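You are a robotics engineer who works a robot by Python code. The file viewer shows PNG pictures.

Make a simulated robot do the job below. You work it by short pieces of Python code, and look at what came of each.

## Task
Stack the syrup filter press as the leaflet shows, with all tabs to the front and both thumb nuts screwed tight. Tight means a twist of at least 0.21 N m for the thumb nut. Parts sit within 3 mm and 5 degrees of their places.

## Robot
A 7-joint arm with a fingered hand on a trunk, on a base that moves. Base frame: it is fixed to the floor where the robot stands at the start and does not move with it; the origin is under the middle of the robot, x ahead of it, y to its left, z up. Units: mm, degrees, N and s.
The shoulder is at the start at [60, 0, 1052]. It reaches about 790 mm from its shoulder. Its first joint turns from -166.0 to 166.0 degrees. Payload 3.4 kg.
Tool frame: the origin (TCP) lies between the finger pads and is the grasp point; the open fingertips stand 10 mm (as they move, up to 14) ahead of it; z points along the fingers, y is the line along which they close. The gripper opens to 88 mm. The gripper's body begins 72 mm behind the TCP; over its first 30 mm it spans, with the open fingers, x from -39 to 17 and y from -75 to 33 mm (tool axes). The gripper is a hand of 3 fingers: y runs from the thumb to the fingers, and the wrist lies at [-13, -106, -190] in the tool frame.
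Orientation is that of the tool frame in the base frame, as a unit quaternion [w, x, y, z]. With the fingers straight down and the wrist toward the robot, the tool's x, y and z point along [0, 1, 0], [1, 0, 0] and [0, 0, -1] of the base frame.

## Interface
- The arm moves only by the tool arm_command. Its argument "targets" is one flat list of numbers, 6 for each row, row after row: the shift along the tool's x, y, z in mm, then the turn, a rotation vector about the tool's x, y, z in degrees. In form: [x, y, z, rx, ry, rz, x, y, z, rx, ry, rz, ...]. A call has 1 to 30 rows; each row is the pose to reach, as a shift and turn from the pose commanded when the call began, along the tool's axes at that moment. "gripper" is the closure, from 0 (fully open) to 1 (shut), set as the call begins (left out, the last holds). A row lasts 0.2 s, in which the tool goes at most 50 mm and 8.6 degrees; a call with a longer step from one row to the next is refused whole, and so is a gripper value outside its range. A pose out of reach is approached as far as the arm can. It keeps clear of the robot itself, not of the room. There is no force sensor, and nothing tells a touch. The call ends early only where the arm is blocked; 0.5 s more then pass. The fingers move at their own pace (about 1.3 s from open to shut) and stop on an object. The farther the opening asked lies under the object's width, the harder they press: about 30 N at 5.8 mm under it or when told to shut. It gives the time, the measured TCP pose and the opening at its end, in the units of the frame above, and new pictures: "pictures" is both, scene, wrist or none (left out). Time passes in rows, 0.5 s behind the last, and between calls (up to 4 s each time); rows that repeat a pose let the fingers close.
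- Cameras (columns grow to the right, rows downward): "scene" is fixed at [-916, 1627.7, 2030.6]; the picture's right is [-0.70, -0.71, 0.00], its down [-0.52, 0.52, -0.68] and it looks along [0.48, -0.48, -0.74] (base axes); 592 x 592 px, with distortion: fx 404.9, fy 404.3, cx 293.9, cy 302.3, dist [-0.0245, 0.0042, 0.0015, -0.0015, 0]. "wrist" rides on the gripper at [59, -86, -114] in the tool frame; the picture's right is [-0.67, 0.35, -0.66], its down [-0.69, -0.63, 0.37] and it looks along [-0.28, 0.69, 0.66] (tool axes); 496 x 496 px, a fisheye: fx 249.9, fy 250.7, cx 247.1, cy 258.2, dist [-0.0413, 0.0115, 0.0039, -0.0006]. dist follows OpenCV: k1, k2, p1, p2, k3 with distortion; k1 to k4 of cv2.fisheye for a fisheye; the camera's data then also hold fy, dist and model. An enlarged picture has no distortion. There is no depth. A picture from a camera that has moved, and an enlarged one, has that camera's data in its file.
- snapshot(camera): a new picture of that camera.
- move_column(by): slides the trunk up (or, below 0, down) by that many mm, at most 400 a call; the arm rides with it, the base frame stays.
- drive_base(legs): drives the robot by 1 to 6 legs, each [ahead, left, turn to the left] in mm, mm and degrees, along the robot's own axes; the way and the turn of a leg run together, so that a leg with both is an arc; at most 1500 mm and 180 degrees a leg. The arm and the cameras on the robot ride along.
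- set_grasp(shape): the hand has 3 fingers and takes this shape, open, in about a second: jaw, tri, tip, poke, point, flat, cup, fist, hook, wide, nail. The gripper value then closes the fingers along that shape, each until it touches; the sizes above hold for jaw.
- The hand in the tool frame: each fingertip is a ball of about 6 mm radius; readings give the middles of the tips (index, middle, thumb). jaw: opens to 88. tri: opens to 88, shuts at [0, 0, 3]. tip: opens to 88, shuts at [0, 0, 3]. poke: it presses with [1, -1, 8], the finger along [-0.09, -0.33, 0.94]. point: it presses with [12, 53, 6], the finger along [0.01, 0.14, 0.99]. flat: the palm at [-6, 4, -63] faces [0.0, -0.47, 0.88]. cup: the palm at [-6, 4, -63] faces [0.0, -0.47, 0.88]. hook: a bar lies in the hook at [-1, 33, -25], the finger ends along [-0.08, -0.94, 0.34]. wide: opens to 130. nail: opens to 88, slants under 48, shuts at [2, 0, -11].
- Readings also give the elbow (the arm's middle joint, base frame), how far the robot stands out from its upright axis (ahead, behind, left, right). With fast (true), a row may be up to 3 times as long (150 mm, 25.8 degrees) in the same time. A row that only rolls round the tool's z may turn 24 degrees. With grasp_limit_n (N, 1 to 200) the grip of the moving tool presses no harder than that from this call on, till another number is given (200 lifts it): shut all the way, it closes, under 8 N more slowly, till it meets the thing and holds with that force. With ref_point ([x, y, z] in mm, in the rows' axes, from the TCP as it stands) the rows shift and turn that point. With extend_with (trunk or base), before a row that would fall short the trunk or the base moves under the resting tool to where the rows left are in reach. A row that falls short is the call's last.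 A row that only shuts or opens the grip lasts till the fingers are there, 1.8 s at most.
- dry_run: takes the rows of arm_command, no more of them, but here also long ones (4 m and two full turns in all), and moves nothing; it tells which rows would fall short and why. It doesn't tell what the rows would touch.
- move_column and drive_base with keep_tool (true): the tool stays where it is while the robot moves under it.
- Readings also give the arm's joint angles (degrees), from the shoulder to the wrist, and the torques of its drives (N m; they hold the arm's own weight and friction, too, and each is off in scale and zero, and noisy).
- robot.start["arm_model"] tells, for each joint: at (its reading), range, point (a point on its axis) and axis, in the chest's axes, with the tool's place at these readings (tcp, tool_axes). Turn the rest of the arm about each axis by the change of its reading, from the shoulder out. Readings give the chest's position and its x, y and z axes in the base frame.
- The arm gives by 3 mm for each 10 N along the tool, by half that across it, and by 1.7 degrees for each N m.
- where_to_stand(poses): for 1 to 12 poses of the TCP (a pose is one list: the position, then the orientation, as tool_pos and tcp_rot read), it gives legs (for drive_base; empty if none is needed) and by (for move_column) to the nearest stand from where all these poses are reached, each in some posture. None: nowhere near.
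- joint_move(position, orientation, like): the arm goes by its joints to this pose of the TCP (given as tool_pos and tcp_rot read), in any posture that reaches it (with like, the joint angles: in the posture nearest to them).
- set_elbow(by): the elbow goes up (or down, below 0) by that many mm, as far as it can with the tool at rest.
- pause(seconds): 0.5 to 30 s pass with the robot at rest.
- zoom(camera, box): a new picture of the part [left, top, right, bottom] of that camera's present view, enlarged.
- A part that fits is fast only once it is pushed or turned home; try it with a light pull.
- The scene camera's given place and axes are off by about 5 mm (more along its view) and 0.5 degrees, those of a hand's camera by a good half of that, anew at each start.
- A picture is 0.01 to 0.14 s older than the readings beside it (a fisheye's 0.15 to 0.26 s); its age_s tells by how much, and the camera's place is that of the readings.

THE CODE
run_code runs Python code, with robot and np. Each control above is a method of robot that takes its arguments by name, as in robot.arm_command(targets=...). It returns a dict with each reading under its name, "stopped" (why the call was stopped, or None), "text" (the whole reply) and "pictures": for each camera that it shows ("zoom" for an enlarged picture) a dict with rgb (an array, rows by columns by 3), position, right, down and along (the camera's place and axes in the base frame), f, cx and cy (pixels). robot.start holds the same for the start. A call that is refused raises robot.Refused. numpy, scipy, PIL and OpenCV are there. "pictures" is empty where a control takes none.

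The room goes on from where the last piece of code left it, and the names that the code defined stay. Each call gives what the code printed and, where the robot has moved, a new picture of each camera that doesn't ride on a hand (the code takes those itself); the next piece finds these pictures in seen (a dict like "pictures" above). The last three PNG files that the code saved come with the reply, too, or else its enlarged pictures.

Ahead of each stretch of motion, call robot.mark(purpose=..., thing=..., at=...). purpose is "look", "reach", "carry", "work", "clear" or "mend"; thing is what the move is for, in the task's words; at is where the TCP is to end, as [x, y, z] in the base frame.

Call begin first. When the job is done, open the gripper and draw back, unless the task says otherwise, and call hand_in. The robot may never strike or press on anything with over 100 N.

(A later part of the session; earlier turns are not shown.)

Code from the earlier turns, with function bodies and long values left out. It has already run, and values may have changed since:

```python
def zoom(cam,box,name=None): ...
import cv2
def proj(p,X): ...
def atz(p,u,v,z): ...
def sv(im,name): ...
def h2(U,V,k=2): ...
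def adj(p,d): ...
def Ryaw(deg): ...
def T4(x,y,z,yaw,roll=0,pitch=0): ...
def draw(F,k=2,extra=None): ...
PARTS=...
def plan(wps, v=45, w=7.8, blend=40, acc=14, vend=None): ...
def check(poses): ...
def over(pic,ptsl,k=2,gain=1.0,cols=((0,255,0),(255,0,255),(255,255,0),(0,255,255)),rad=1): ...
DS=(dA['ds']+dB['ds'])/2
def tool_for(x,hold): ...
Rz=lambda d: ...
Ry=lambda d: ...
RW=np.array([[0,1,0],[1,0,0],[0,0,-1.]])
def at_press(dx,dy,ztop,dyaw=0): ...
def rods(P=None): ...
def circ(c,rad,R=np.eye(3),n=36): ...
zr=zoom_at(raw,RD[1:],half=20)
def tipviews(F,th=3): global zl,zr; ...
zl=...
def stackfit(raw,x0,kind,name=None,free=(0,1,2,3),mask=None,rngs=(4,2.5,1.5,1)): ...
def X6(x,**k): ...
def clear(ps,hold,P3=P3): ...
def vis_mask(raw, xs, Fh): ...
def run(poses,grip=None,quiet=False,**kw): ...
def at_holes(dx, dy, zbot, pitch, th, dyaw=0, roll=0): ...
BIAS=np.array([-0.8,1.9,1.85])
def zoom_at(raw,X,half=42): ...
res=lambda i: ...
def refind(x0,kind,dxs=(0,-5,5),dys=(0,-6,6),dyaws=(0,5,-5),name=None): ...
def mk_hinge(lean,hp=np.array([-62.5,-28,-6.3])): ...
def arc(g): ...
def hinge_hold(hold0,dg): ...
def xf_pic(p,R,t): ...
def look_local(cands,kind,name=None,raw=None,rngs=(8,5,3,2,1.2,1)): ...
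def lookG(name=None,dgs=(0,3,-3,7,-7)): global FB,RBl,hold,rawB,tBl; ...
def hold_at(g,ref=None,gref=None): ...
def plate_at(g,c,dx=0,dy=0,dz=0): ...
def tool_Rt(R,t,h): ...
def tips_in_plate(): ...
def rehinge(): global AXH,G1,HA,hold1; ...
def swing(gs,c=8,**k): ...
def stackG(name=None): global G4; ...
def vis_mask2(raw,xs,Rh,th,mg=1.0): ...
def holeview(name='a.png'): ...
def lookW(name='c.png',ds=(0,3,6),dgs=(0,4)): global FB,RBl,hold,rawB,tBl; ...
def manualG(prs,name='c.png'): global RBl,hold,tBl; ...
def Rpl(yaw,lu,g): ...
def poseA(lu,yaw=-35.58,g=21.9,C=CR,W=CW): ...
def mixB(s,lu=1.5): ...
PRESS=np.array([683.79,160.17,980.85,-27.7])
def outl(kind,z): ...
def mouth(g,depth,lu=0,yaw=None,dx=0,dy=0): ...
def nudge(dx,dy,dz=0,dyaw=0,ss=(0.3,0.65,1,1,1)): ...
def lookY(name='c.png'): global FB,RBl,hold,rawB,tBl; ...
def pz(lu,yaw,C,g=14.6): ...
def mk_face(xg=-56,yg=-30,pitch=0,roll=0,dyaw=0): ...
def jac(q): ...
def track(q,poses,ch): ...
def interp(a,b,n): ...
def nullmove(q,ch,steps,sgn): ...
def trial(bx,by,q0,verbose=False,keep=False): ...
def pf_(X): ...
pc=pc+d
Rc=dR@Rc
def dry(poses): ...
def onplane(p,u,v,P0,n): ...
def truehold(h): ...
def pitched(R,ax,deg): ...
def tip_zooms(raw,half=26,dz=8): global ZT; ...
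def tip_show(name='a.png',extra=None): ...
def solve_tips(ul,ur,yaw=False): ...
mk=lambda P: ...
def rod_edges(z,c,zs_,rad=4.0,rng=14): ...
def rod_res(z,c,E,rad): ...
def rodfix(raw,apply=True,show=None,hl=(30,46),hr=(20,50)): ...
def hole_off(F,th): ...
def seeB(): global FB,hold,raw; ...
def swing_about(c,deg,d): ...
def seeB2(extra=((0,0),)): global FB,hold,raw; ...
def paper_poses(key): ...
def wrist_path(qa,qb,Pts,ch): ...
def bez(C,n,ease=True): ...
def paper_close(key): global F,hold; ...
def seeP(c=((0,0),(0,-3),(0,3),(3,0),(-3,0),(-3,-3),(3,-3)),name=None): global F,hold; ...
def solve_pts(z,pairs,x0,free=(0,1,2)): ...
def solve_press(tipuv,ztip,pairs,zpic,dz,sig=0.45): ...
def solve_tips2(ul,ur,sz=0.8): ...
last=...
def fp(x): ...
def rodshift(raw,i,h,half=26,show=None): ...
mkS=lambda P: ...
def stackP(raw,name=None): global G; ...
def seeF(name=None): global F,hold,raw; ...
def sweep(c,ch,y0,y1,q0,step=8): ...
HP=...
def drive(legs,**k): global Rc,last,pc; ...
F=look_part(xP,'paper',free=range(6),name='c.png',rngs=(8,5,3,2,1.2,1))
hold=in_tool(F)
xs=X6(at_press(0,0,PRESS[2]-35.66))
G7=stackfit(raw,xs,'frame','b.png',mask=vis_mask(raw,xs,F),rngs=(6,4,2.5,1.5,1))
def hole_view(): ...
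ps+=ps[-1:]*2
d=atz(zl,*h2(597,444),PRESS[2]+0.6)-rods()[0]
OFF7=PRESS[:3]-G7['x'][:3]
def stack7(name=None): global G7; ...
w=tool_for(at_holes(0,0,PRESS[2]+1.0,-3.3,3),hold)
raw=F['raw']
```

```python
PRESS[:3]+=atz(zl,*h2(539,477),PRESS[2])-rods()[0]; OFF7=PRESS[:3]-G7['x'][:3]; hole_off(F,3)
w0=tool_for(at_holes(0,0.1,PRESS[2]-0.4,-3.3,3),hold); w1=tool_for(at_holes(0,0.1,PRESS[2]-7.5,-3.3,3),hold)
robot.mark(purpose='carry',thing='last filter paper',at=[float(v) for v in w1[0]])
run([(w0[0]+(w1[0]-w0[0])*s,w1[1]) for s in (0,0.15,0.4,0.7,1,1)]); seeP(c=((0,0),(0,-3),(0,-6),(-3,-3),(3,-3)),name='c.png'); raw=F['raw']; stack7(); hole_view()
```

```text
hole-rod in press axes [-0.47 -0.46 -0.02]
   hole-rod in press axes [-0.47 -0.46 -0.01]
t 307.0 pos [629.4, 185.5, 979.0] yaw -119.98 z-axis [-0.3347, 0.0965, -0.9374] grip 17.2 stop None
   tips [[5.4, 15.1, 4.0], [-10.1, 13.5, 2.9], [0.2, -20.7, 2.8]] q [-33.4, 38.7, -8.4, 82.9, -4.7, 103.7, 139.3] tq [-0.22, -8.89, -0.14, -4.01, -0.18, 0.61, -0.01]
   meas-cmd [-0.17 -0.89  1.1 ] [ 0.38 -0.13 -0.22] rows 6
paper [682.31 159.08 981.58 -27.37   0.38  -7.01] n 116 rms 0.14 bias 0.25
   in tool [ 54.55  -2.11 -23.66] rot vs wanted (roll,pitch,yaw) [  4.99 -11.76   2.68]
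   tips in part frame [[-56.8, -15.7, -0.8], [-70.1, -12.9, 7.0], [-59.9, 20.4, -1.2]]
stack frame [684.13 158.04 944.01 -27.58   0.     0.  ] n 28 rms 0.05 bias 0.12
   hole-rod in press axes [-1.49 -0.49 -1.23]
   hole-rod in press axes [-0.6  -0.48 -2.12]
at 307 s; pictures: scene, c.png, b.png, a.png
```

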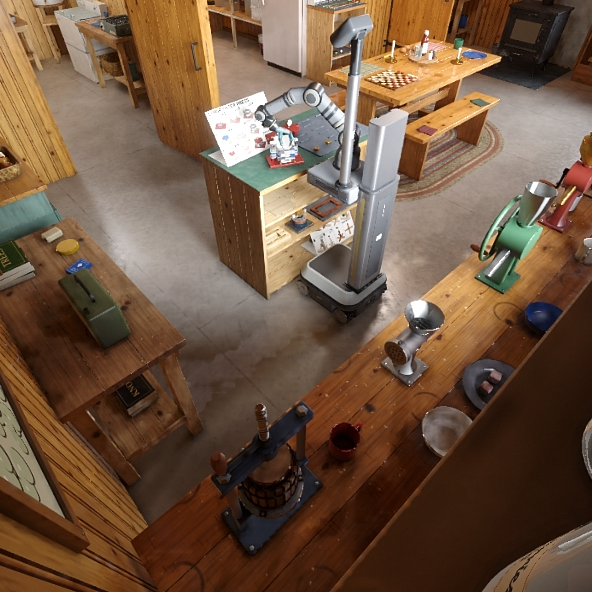

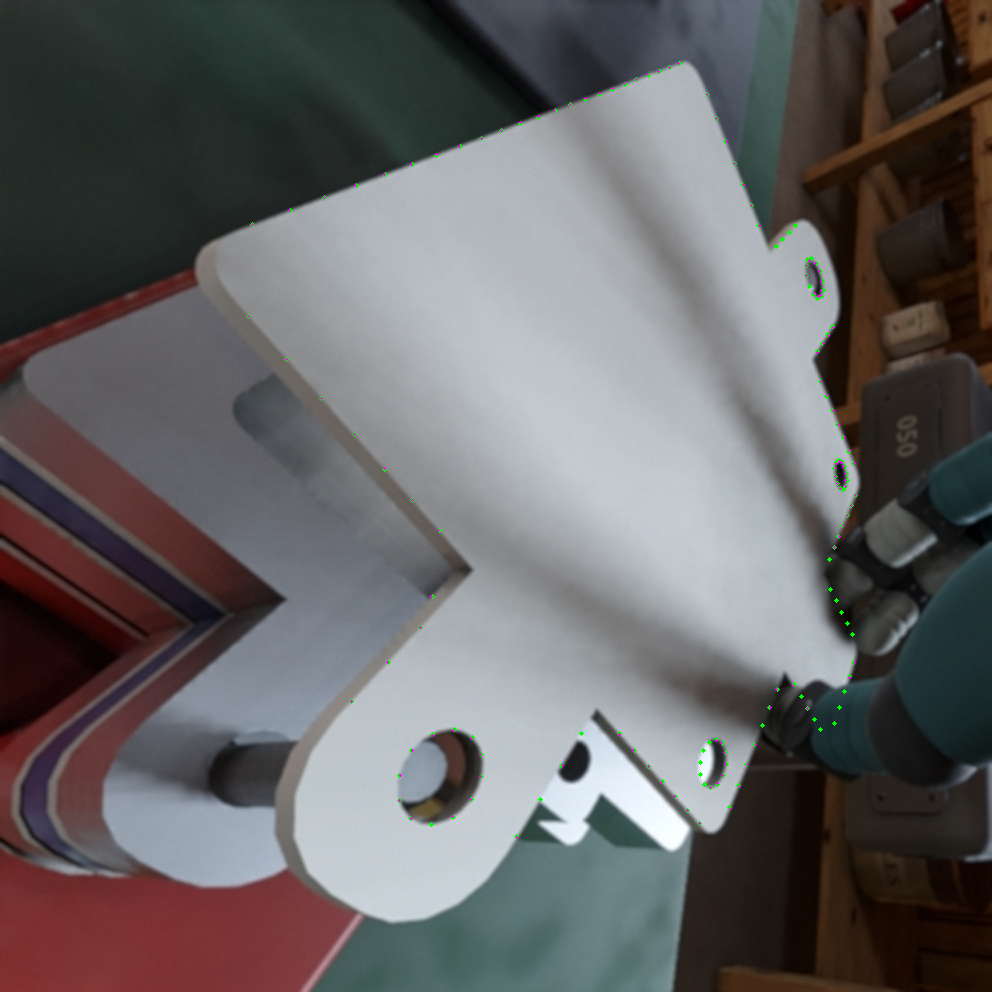

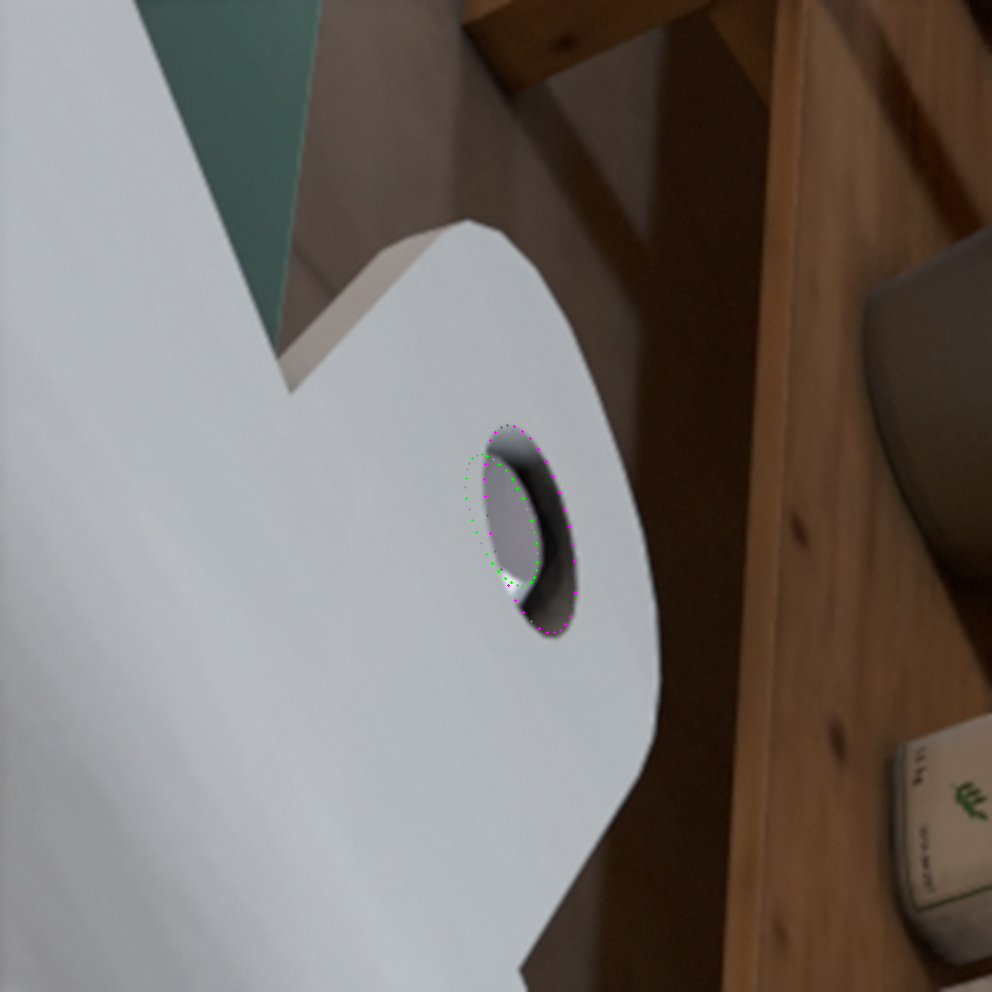

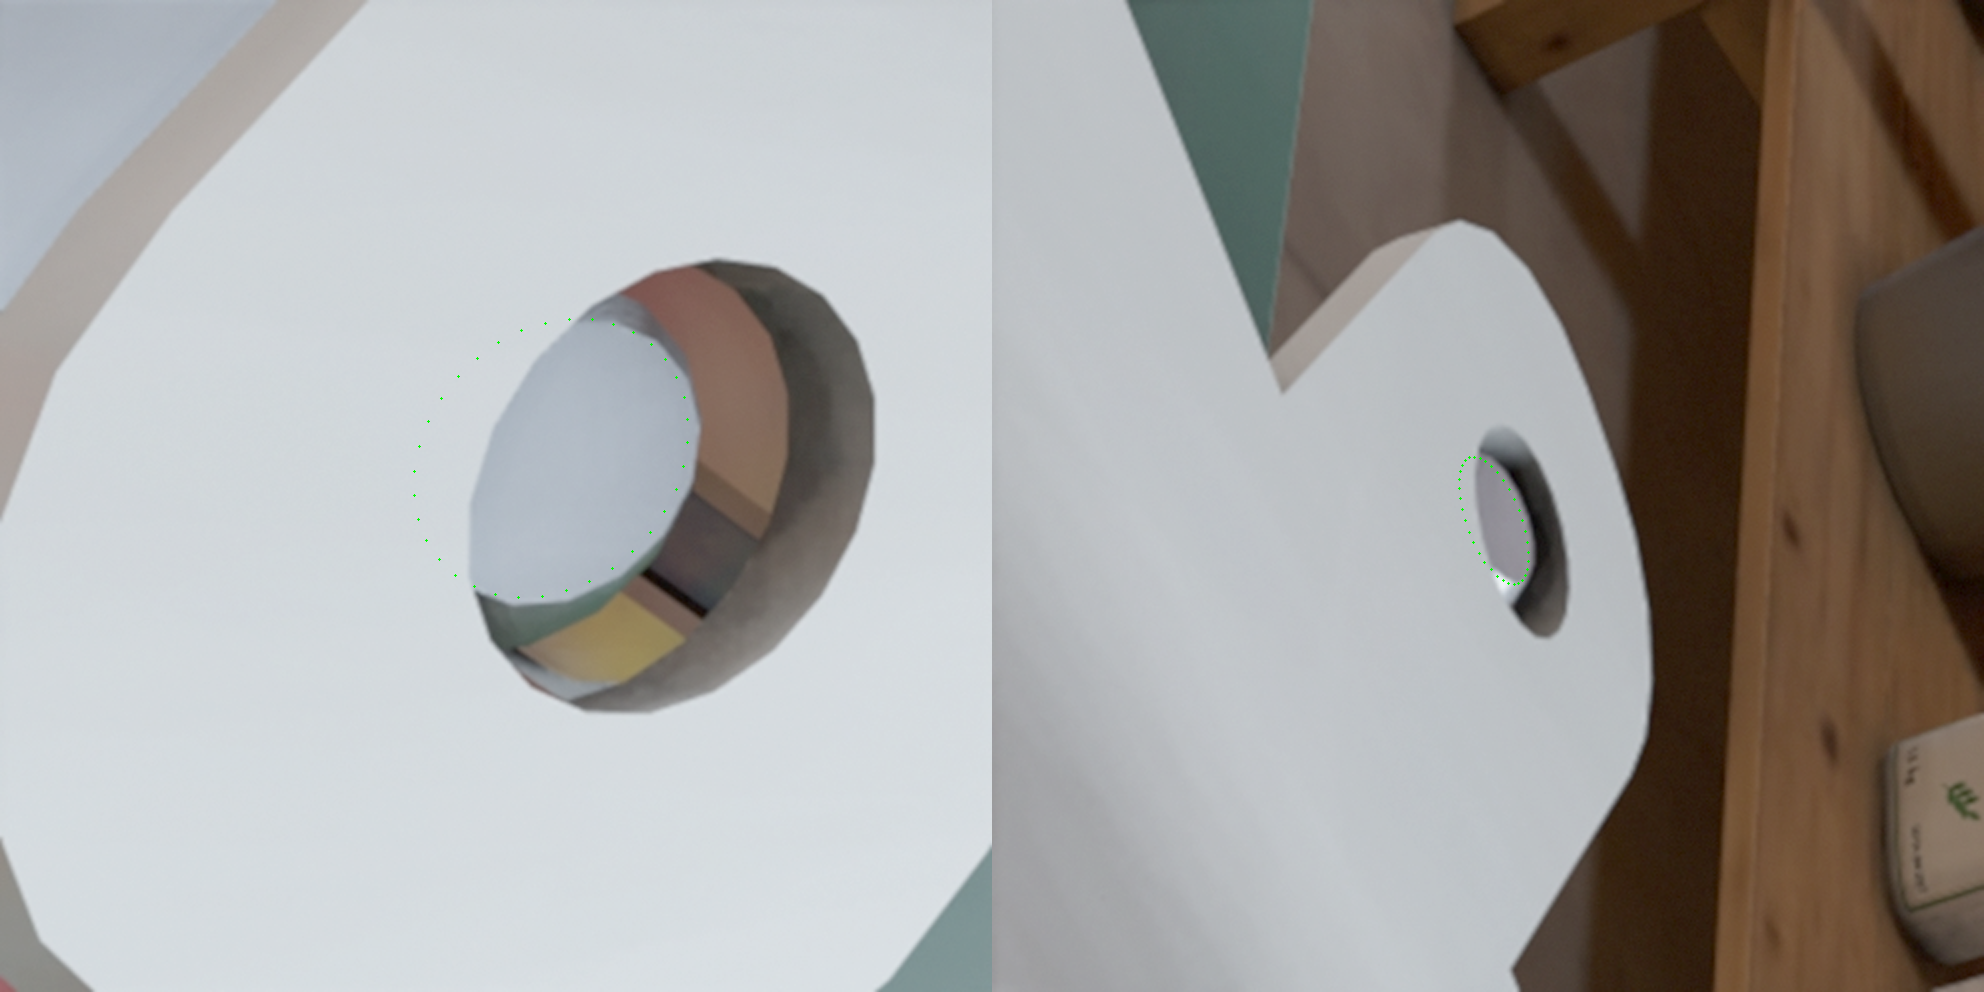

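```python
w=swing_about(rods()[1],-0.35,[0.9,0.5,0.0])
robot.mark(purpose='carry',thing='last filter paper',at=[float(v) for v in w[0]])
run([w]*3); seeP(c=((0,0),(0,3),(0,-3),(-3,2),(3,2)),name='c.png'); raw=F['raw']; stack7(); hole_view()
```

```text
t 307.7 pos [630.2, 186.1, 977.9] yaw -119.93 z-axis [-0.3375, 0.0932, -0.9367] grip 17.2 stop None
   tips [[5.4, 15.1, 4.0], [-10.1, 13.5, 2.9], [0.2, -20.7, 2.8]] q [-33.4, 39.1, -8.3, 82.3, -4.6, 103.9, 139.3] tq [-0.32, -9.24, -0.12, -4.93, -0.21, 0.6, 0.0]
   meas-cmd [-0.94 -0.45  0.  ] [0.19 0.04 0.17] rows 3
paper [683.8  158.68 979.34 -27.83   0.31  -5.18] n 107 rms 0.14 bias 0.25
   in tool [ 55.5   -2.17 -21.62] rot vs wanted (roll,pitch,yaw) [ 4.88 -9.92  2.63]
   tips in part frame [[-56.7, -15.6, -0.4], [-70.3, -12.8, 7.0], [-59.8, 20.4, -0.8]]
stack frame [684.37 157.28 945.76 -27.94   0.     0.  ] n 30 rms 0.07 bias 0.12
   hole-rod in press axes [-0.09  0.42 -5.31]
   hole-rod in press axes [-0.33  0.42 -6.03]
at 308 s; pictures: scene, c.png, b.png, a.png
```

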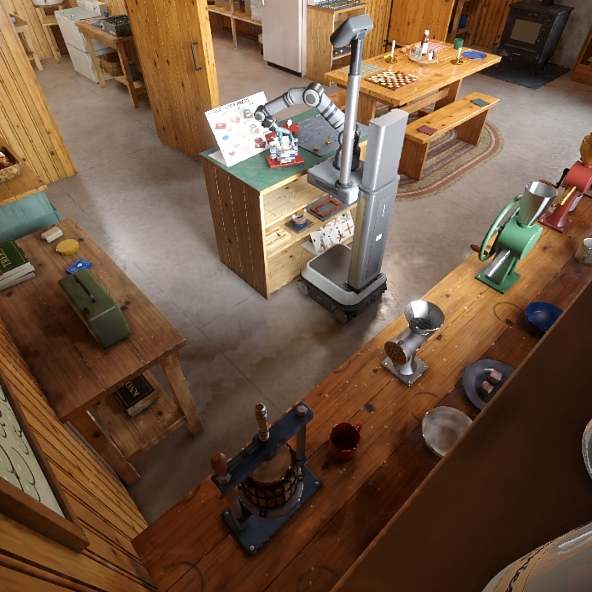

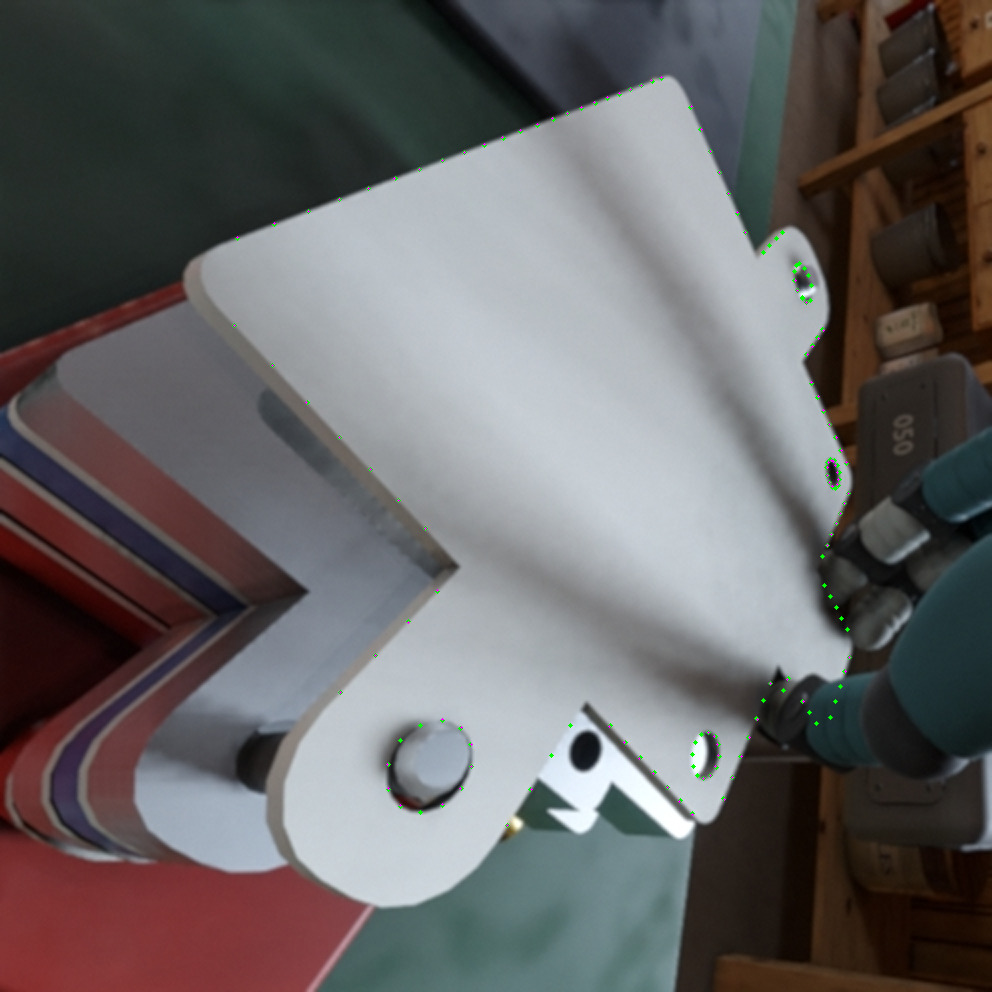

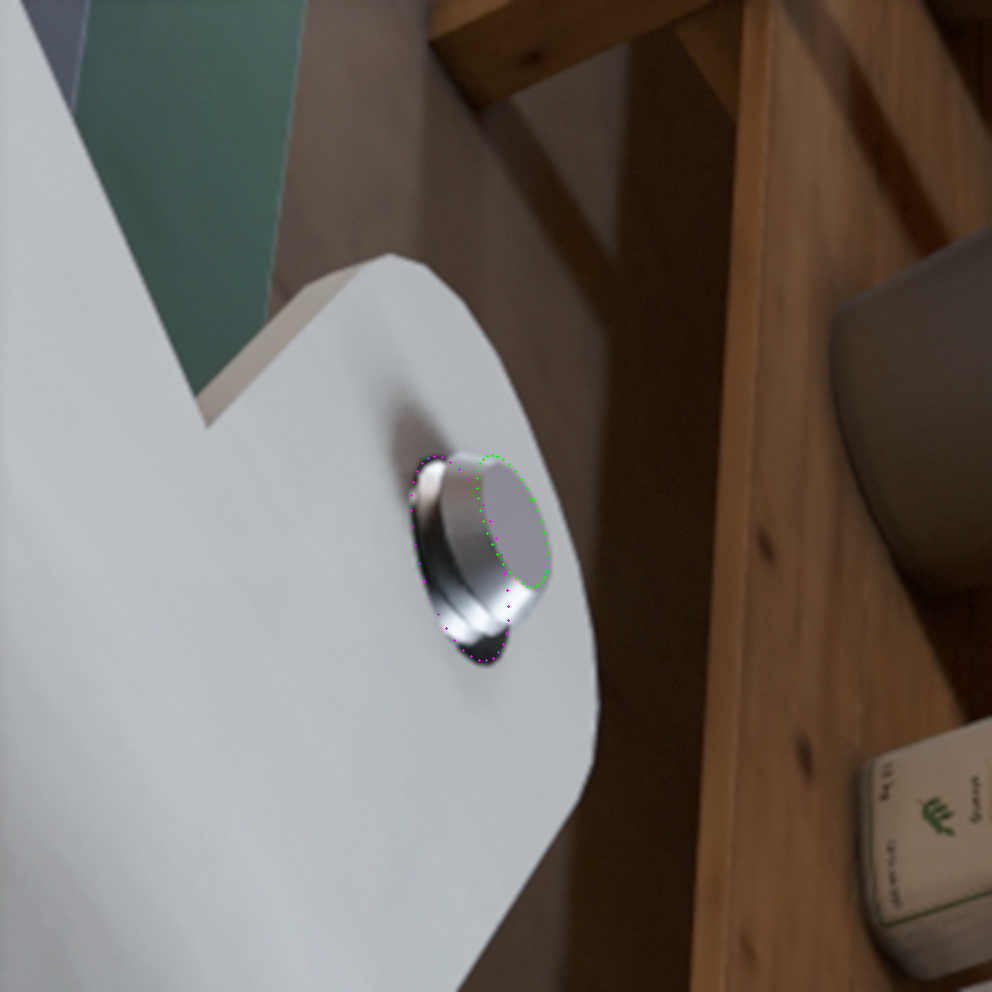

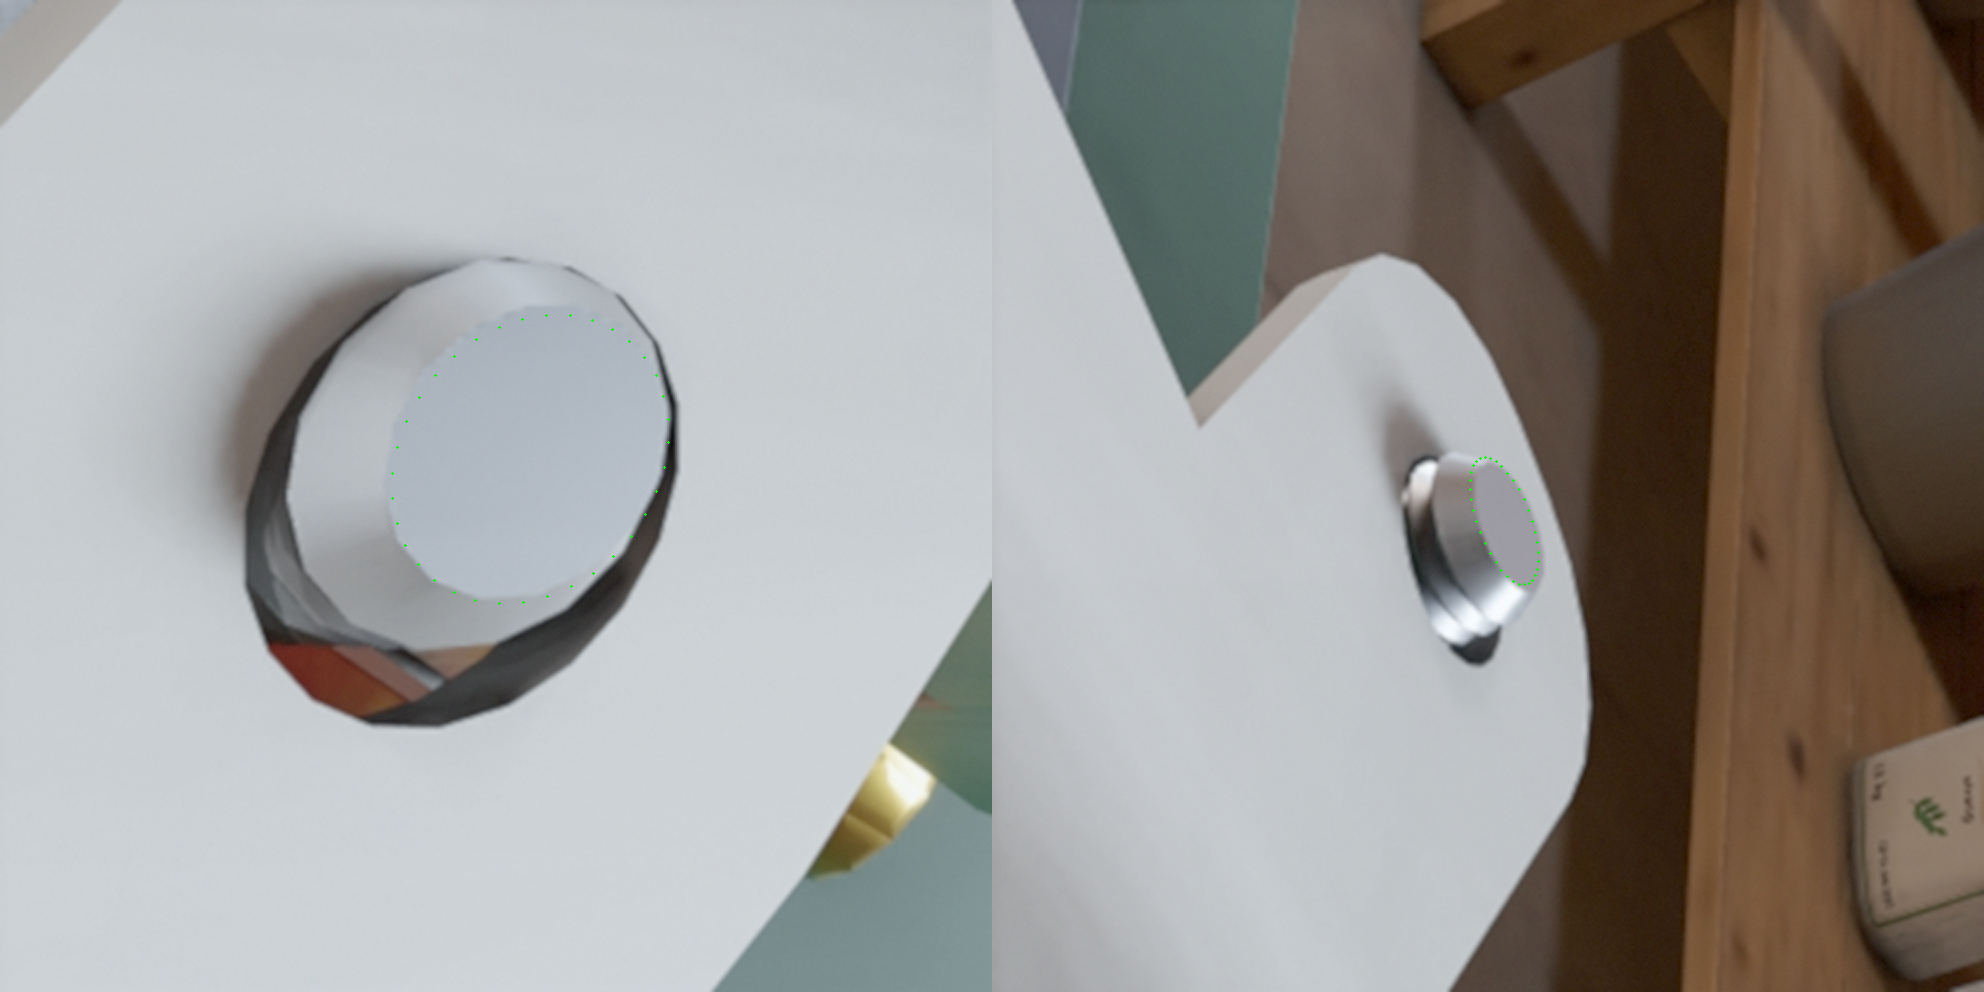

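```python
w=tool_for(at_holes(-0.1,0.1,PRESS[2]-36.0+10.0,-4.0,3),hold)
robot.mark(purpose='carry',thing='last filter paper',at=[float(v) for v in w[0]])
ps=plan([(w[0],w[1],7)],acc=4); ps+=ps[-1:]; assert check(ps); run(ps)
seeP(c=((0,0),(0,-3),(0,-6),(-3,-3),(3,-3),(0,3)),name='c.png'); hole_off(F,3)
```

```text
t 308.9 pos [630.7, 186.4, 960.4] yaw -119.98 z-axis [-0.3531, 0.094, -0.9308] grip 17.2 stop None
   tips [[3.9, 15.2, 5.3], [-10.1, 13.5, 2.9], [0.2, -20.7, 2.8]] q [-32.9, 42.0, -8.2, 81.6, -4.2, 102.7, 138.8] tq [0.02, -9.23, -0.26, -4.38, -0.21, 0.39, -0.03]
   meas-cmd [-0.38  0.29  1.61] [-0.08 -0.18 -0.06] rows 5
paper [683.06 158.49 963.73 -27.87   0.02  -8.44] n 97 rms 0.14 bias 0.25
   in tool [ 53.15  -1.44 -25.72] rot vs wanted (roll,pitch,yaw) [  5.   -14.36   2.28]
   tips in part frame [[-58.5, -15.7, -1.1], [-69.4, -12.8, 7.6], [-59.7, 20.5, -1.0]]
   hole-rod in press axes [ -0.42  -0.12 -21.23]
   hole-rod in press axes [ -0.8   -0.12 -21.28]
at 309 s; pictures: scene, c.png
```

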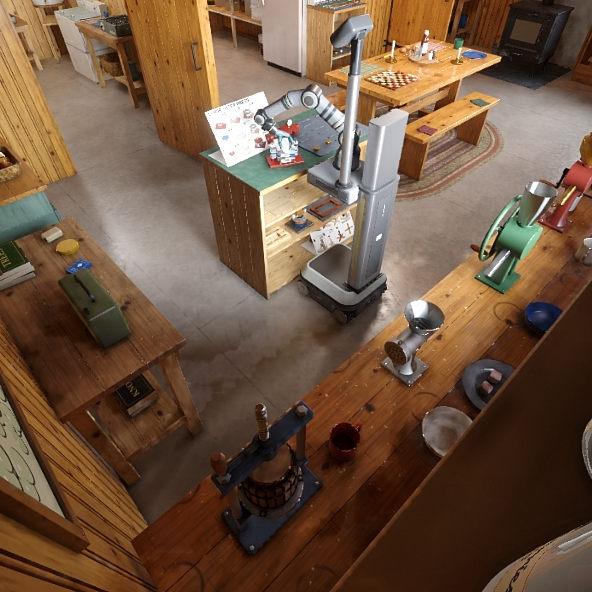

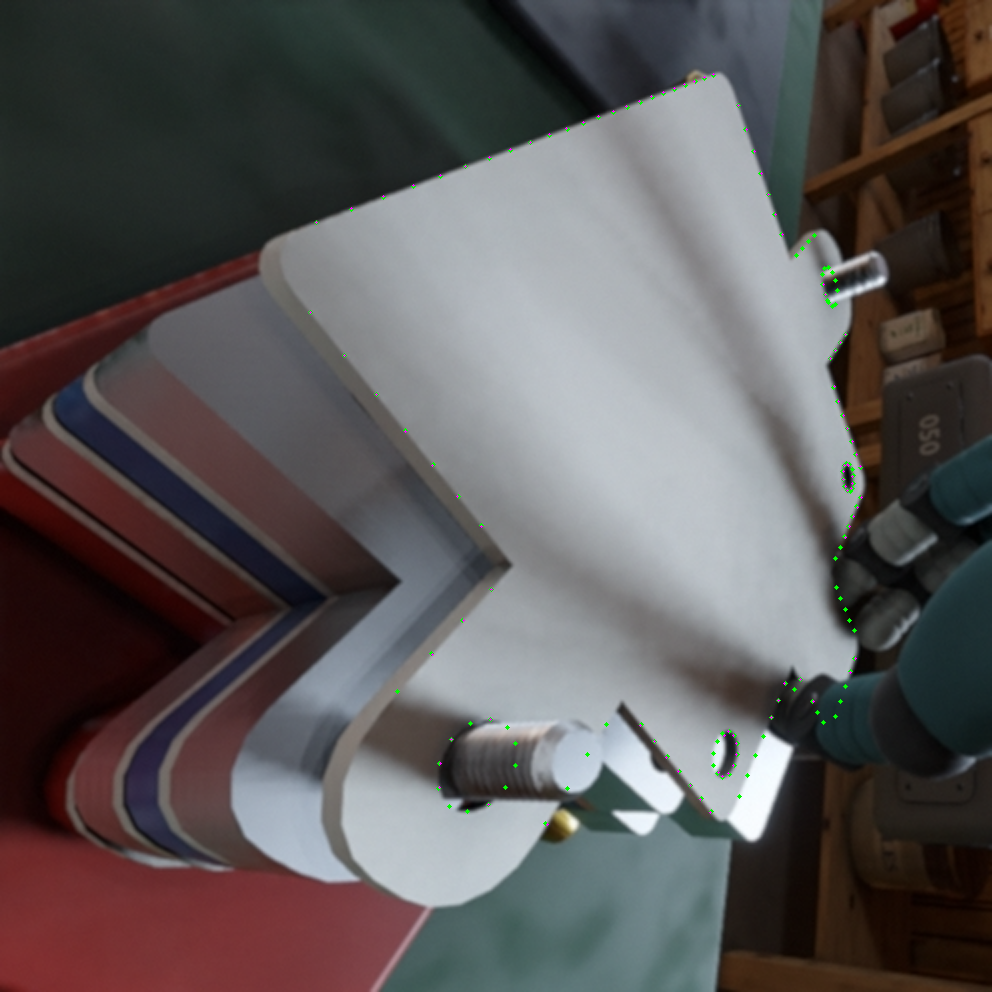

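```python
p=pc+Rz(PRESS[3])@np.array([-3,0,2.])
robot.mark(purpose='clear',thing='last filter paper',at=[float(v) for v in p])
run([(pc,Rc),(pc,Rc),((pc+p)/2,Rc),(p,Rc),(p,Rc)],grip=1-38/88,grasp_limit_n=200)
F=refind(X6(at_press(0,0,PRESS[2]-33)),'paper',dxs=(0,),dys=(0,),dyaws=(0,),name='c.png'); raw=F['raw']; F8=F
ZT=[zoom_at(raw,c[None],half=22) for c in rods()]; tip_show('a.png')
zs=zoom('scene',[276,112,306,142],'s.png')
```

```text
t 311.1 pos [629.6, 188.5, 961.1] yaw -119.98 z-axis [-0.3531, 0.094, -0.9308] grip 37.3 stop None
   tips [[4.3, 25.3, 4.9], [-8.6, 25.4, 4.2], [0.0, -26.0, 3.4]] q [-33.2, 41.6, -8.1, 82.1, -4.0, 102.6, 139.1] tq [-0.68, -9.85, -0.08, -4.22, -0.17, 0.56, 0.04]
   meas-cmd [1.17 1.   0.31] [-0.08 -0.18 -0.06] rows 5
paper [682.14 158.84 949.18 -27.74  -0.01   0.18] n 109 rms 0.13 bias 0.25
at 311 s; pictures: scene, c.png, a.png, s.png
```

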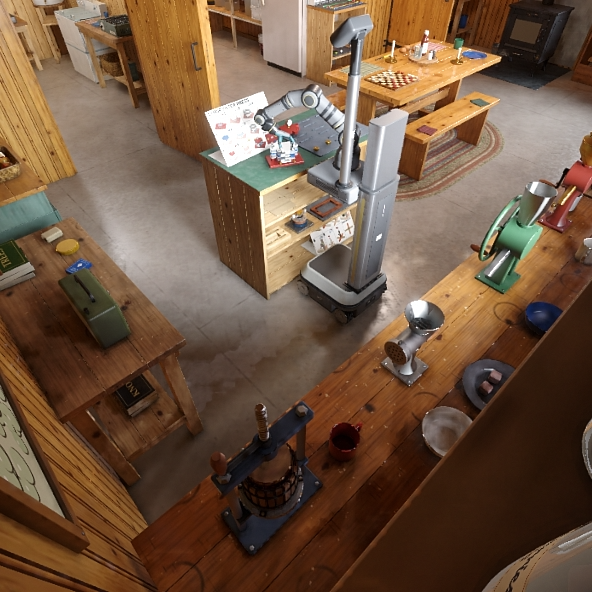

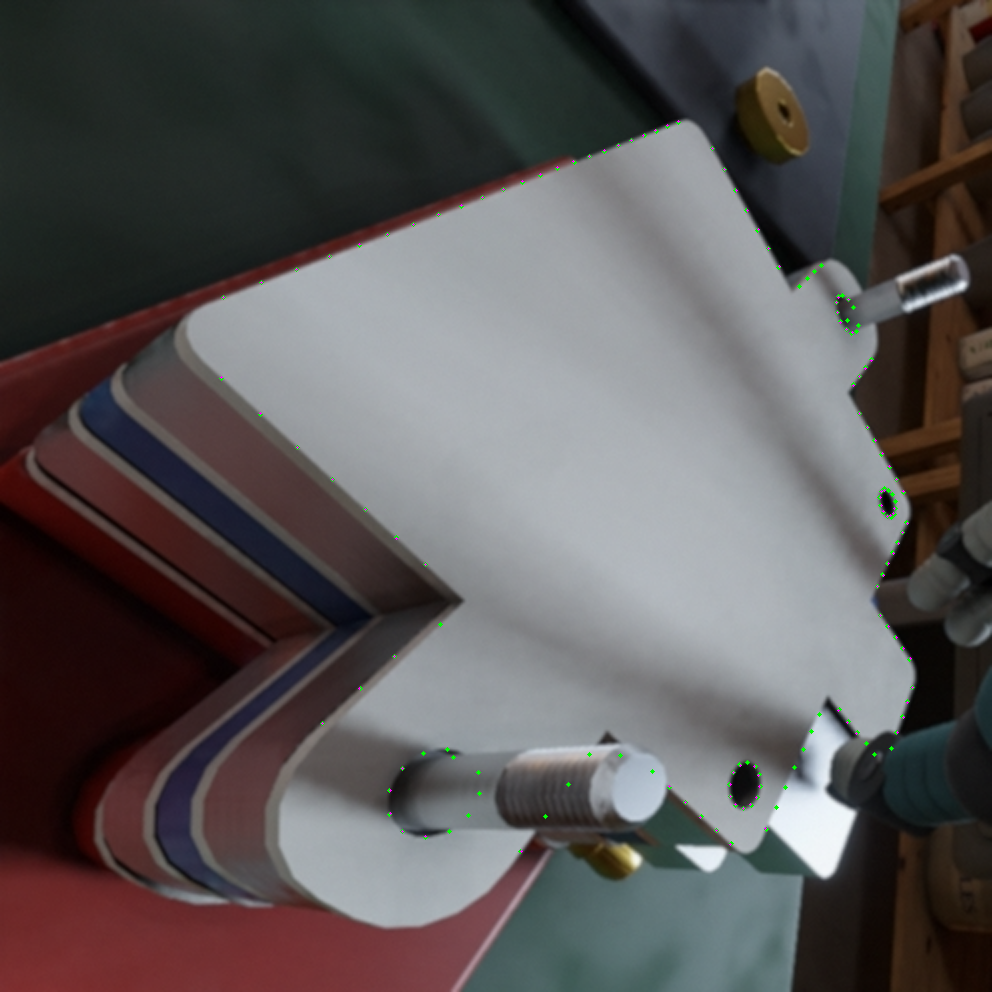

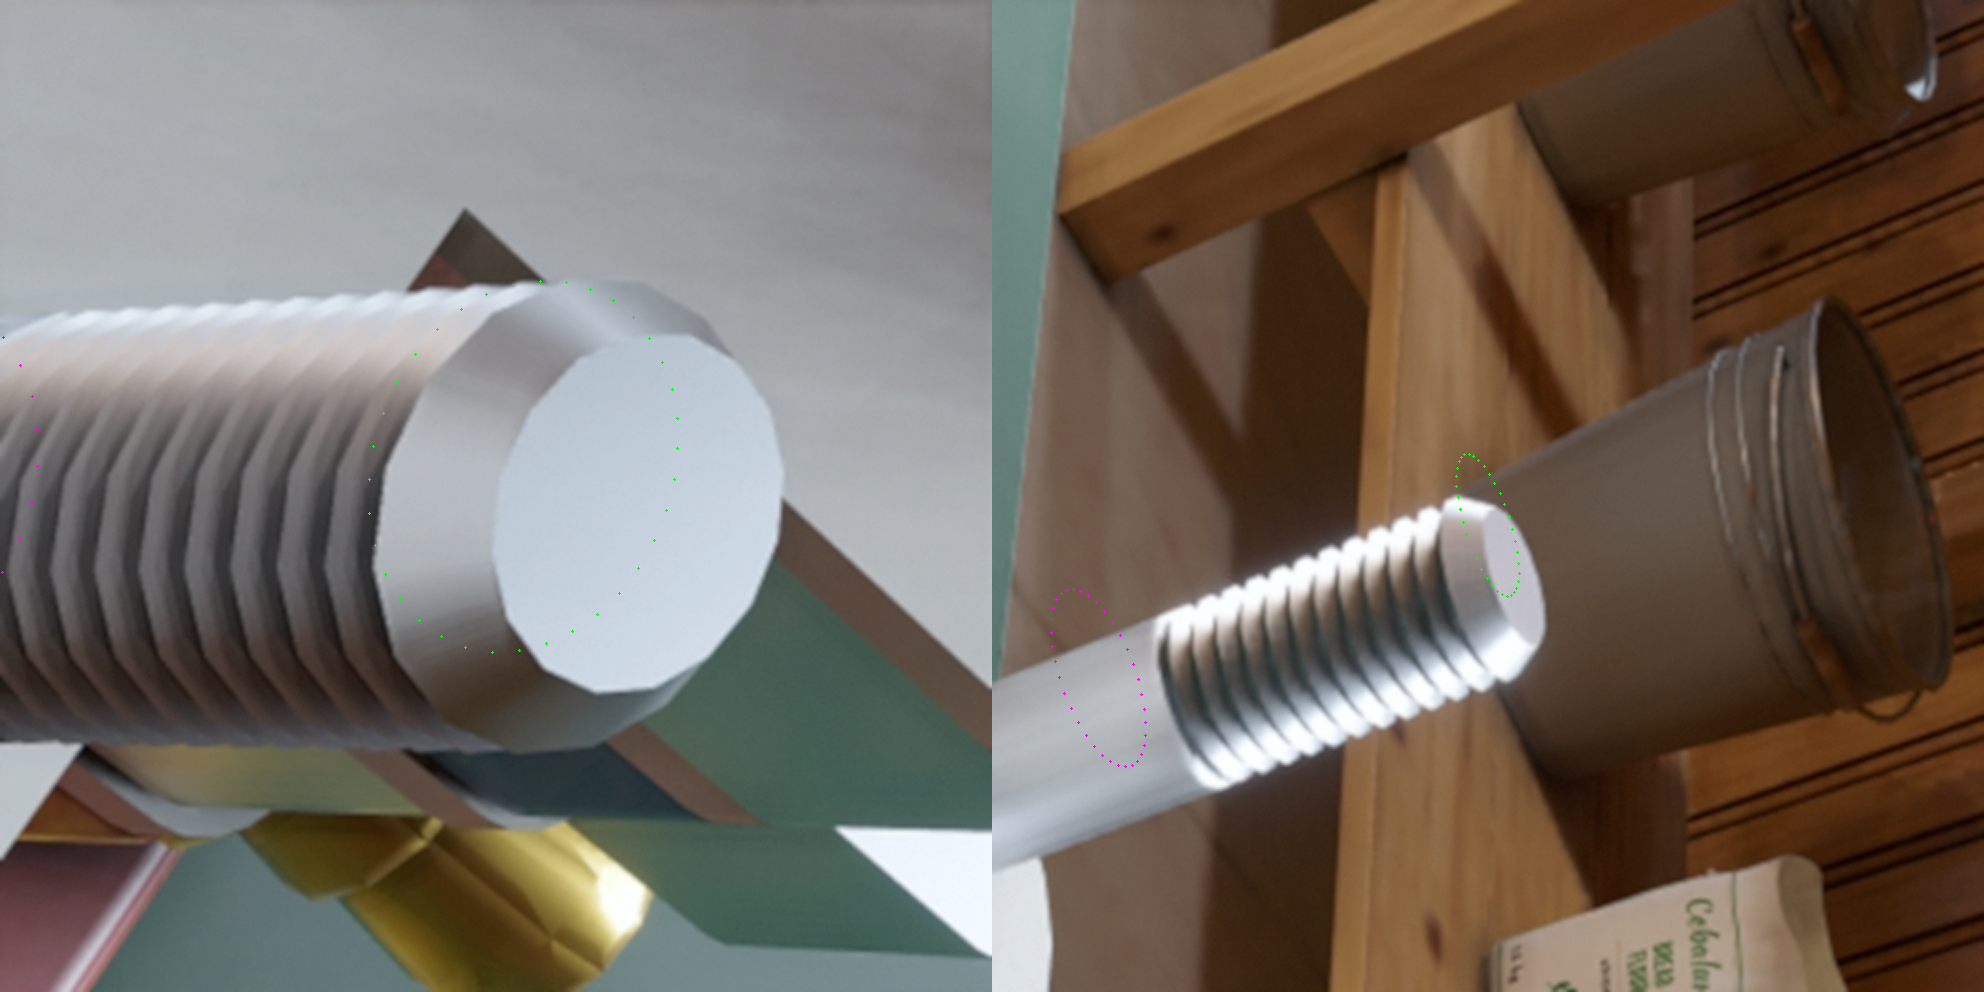

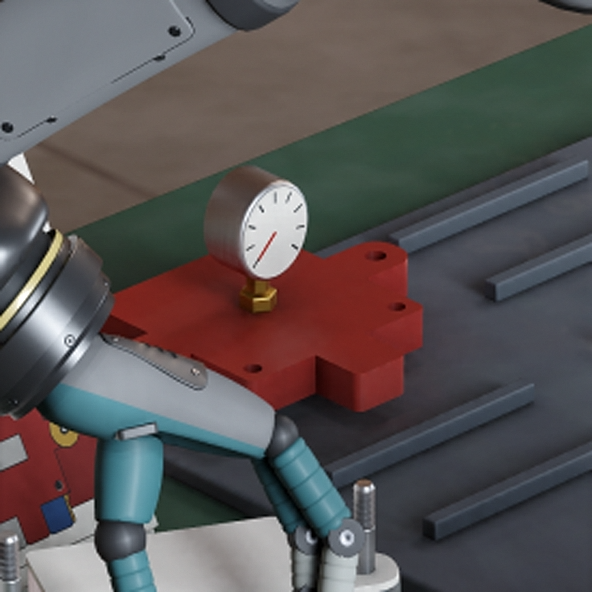

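```python
v=solve_tips((638,513),(1514,574),True); OFF8=v[:3]-F8['x'][:3]; print(OFF8,v[3]-F8['x'][3])
PRESS[:3]=v[:3]
HG=(np.array([-1.0,0,36.0])+BIAS*[1,1,0.75],RW)
xT=X6(PARTS['T'][1]); xT[2]=892.0; gT=tool_for(xT,HG); print(gT[0])
ch=np.array(last['chest position']); q0=np.array(last['joint angles'])
up1=pc+Rz(PRESS[3])@np.array([-8,0,0])+[0,0,52]
ps=plan([(up1,Rc,25),(np.array([765.,-30,1025]),Ryaw(-45)),(gT[0]+[-6,0,42],gT[1])],blend=[25,110]); ps+=ps[-1:]; print(len(ps),dry(ps),clear(ps,(np.zeros(3),np.eye(3)),HP))
for (p,R),(q,e) in list(zip(ps,track(q0,ps+[gT],ch)))[1::2]: print(p.round(0),q.round(0),round(e,1))
print(track(q0,ps+[gT],ch)[-1][0].round(0))
```

```text
press [681.68 158.74 982.11 -27.74] res [-0.  0. -0.  0.]
[-0.46 -0.1  32.93] 0.006611885682705321
[ 929.87 -110.44  929.39]
21 every row is in reach 24.102246165525525
[624. 190. 998.] [-34.  37.  -8.  83.  -4. 107. 139.] 0.0
[ 645.  154. 1015.] [-33.  31.  -9.  87. -14. 102. 128.] 0.0
[ 673.  112. 1017.] [-30.  25.  -9.  93. -24.  90. 116.] 0.0
[ 700.   70. 1019.] [-27.  20. -10. 101. -33.  76. 105.] 0.0
[ 727.   28. 1022.] [-22.  14. -12. 107. -39.  60.  93.] 0.0
[ 759.  -12. 1021.] [-15.  13. -14. 109. -40.  43.  77.] 0.0
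[ 802.  -46. 1012.] [ -3.  18. -11. 104. -30.  28.  51.] 0.0
[853. -75. 995.] [ 15.  30.   3.  90. -15.  24.  18.] 0.0
[ 902. -100.  979.] [28. 45. 17. 70. -9. 30. -7.] 0.0
[ 924. -110.  971.] [ 31.  54.  22.  58.  -9.  35. -17.] 0.0
[ 30.  59.  22.  57.  -9.  31. -17.]
at 311 s; pictures: scene
```

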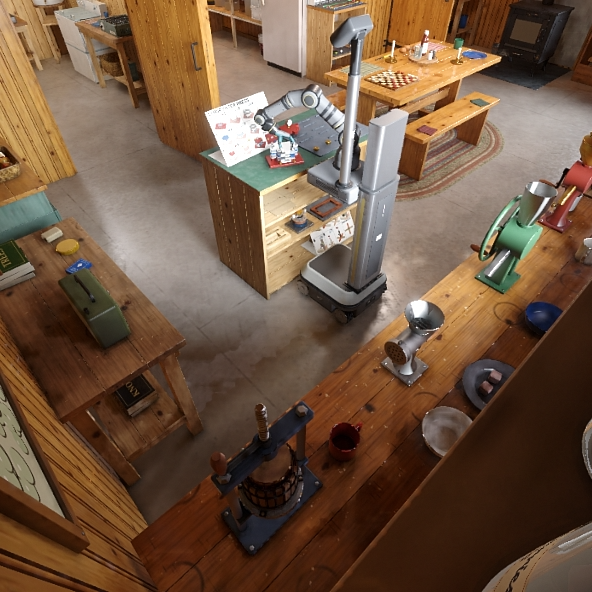

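```python
robot.mark(purpose='reach',thing='red top plate',at=[float(v) for v in gT[0]])
run(ps)
F=refind(xT,'top',dxs=(0,-3,3),dys=(0,-3,3),dyaws=(0,)); raw=F['raw']
R,t=T4(*X6(F['x'][:4])); Rg=R@Ry(90)
gc=lambda dx:circ(t+R@np.array([dx,0,33]),18,Rg)
im=draw(F); z=F['pic']
for dx in (-9,9):
    for u in proj(z,gc(dx)): cv2.circle(im,tuple(int(v) for v in np.round((u+0.5)*2-0.5)),2,(255,255,0),-1)
sv(im,'c.png')
zs=zoom('scene',[276,112,306,142]); sa=adj(zs,DS); sv(over(zs,[proj(sa,gc(-9)),proj(sa,gc(9)),proj(sa,pc+(Rc@np.array(last['fingertips']).T).T)],rad=2),'s.png')
```

```text
t 316.1 pos [923.7, -110.4, 970.3] yaw -0.81 z-axis [0.0043, 0.0014, -1.0] grip 37.3 stop None
   tips [[4.3, 25.3, 4.9], [-8.6, 25.4, 4.2], [0.0, -26.0, 3.4]] q [30.5, 54.2, 23.2, 57.7, -9.5, 35.1, -15.9] tq [-0.13, -11.61, 1.48, -5.76, -0.02, -0.54, 0.02]
   meas-cmd [-0.17  0.04 -1.09] [ 0.08 -0.24 -0.18] rows 21
top [ 932.35 -111.02  892.72   -0.53   -0.      0.29] n 114 rms 0.13 bias 0.12
at 316 s; pictures: scene, c.png, s.png
```

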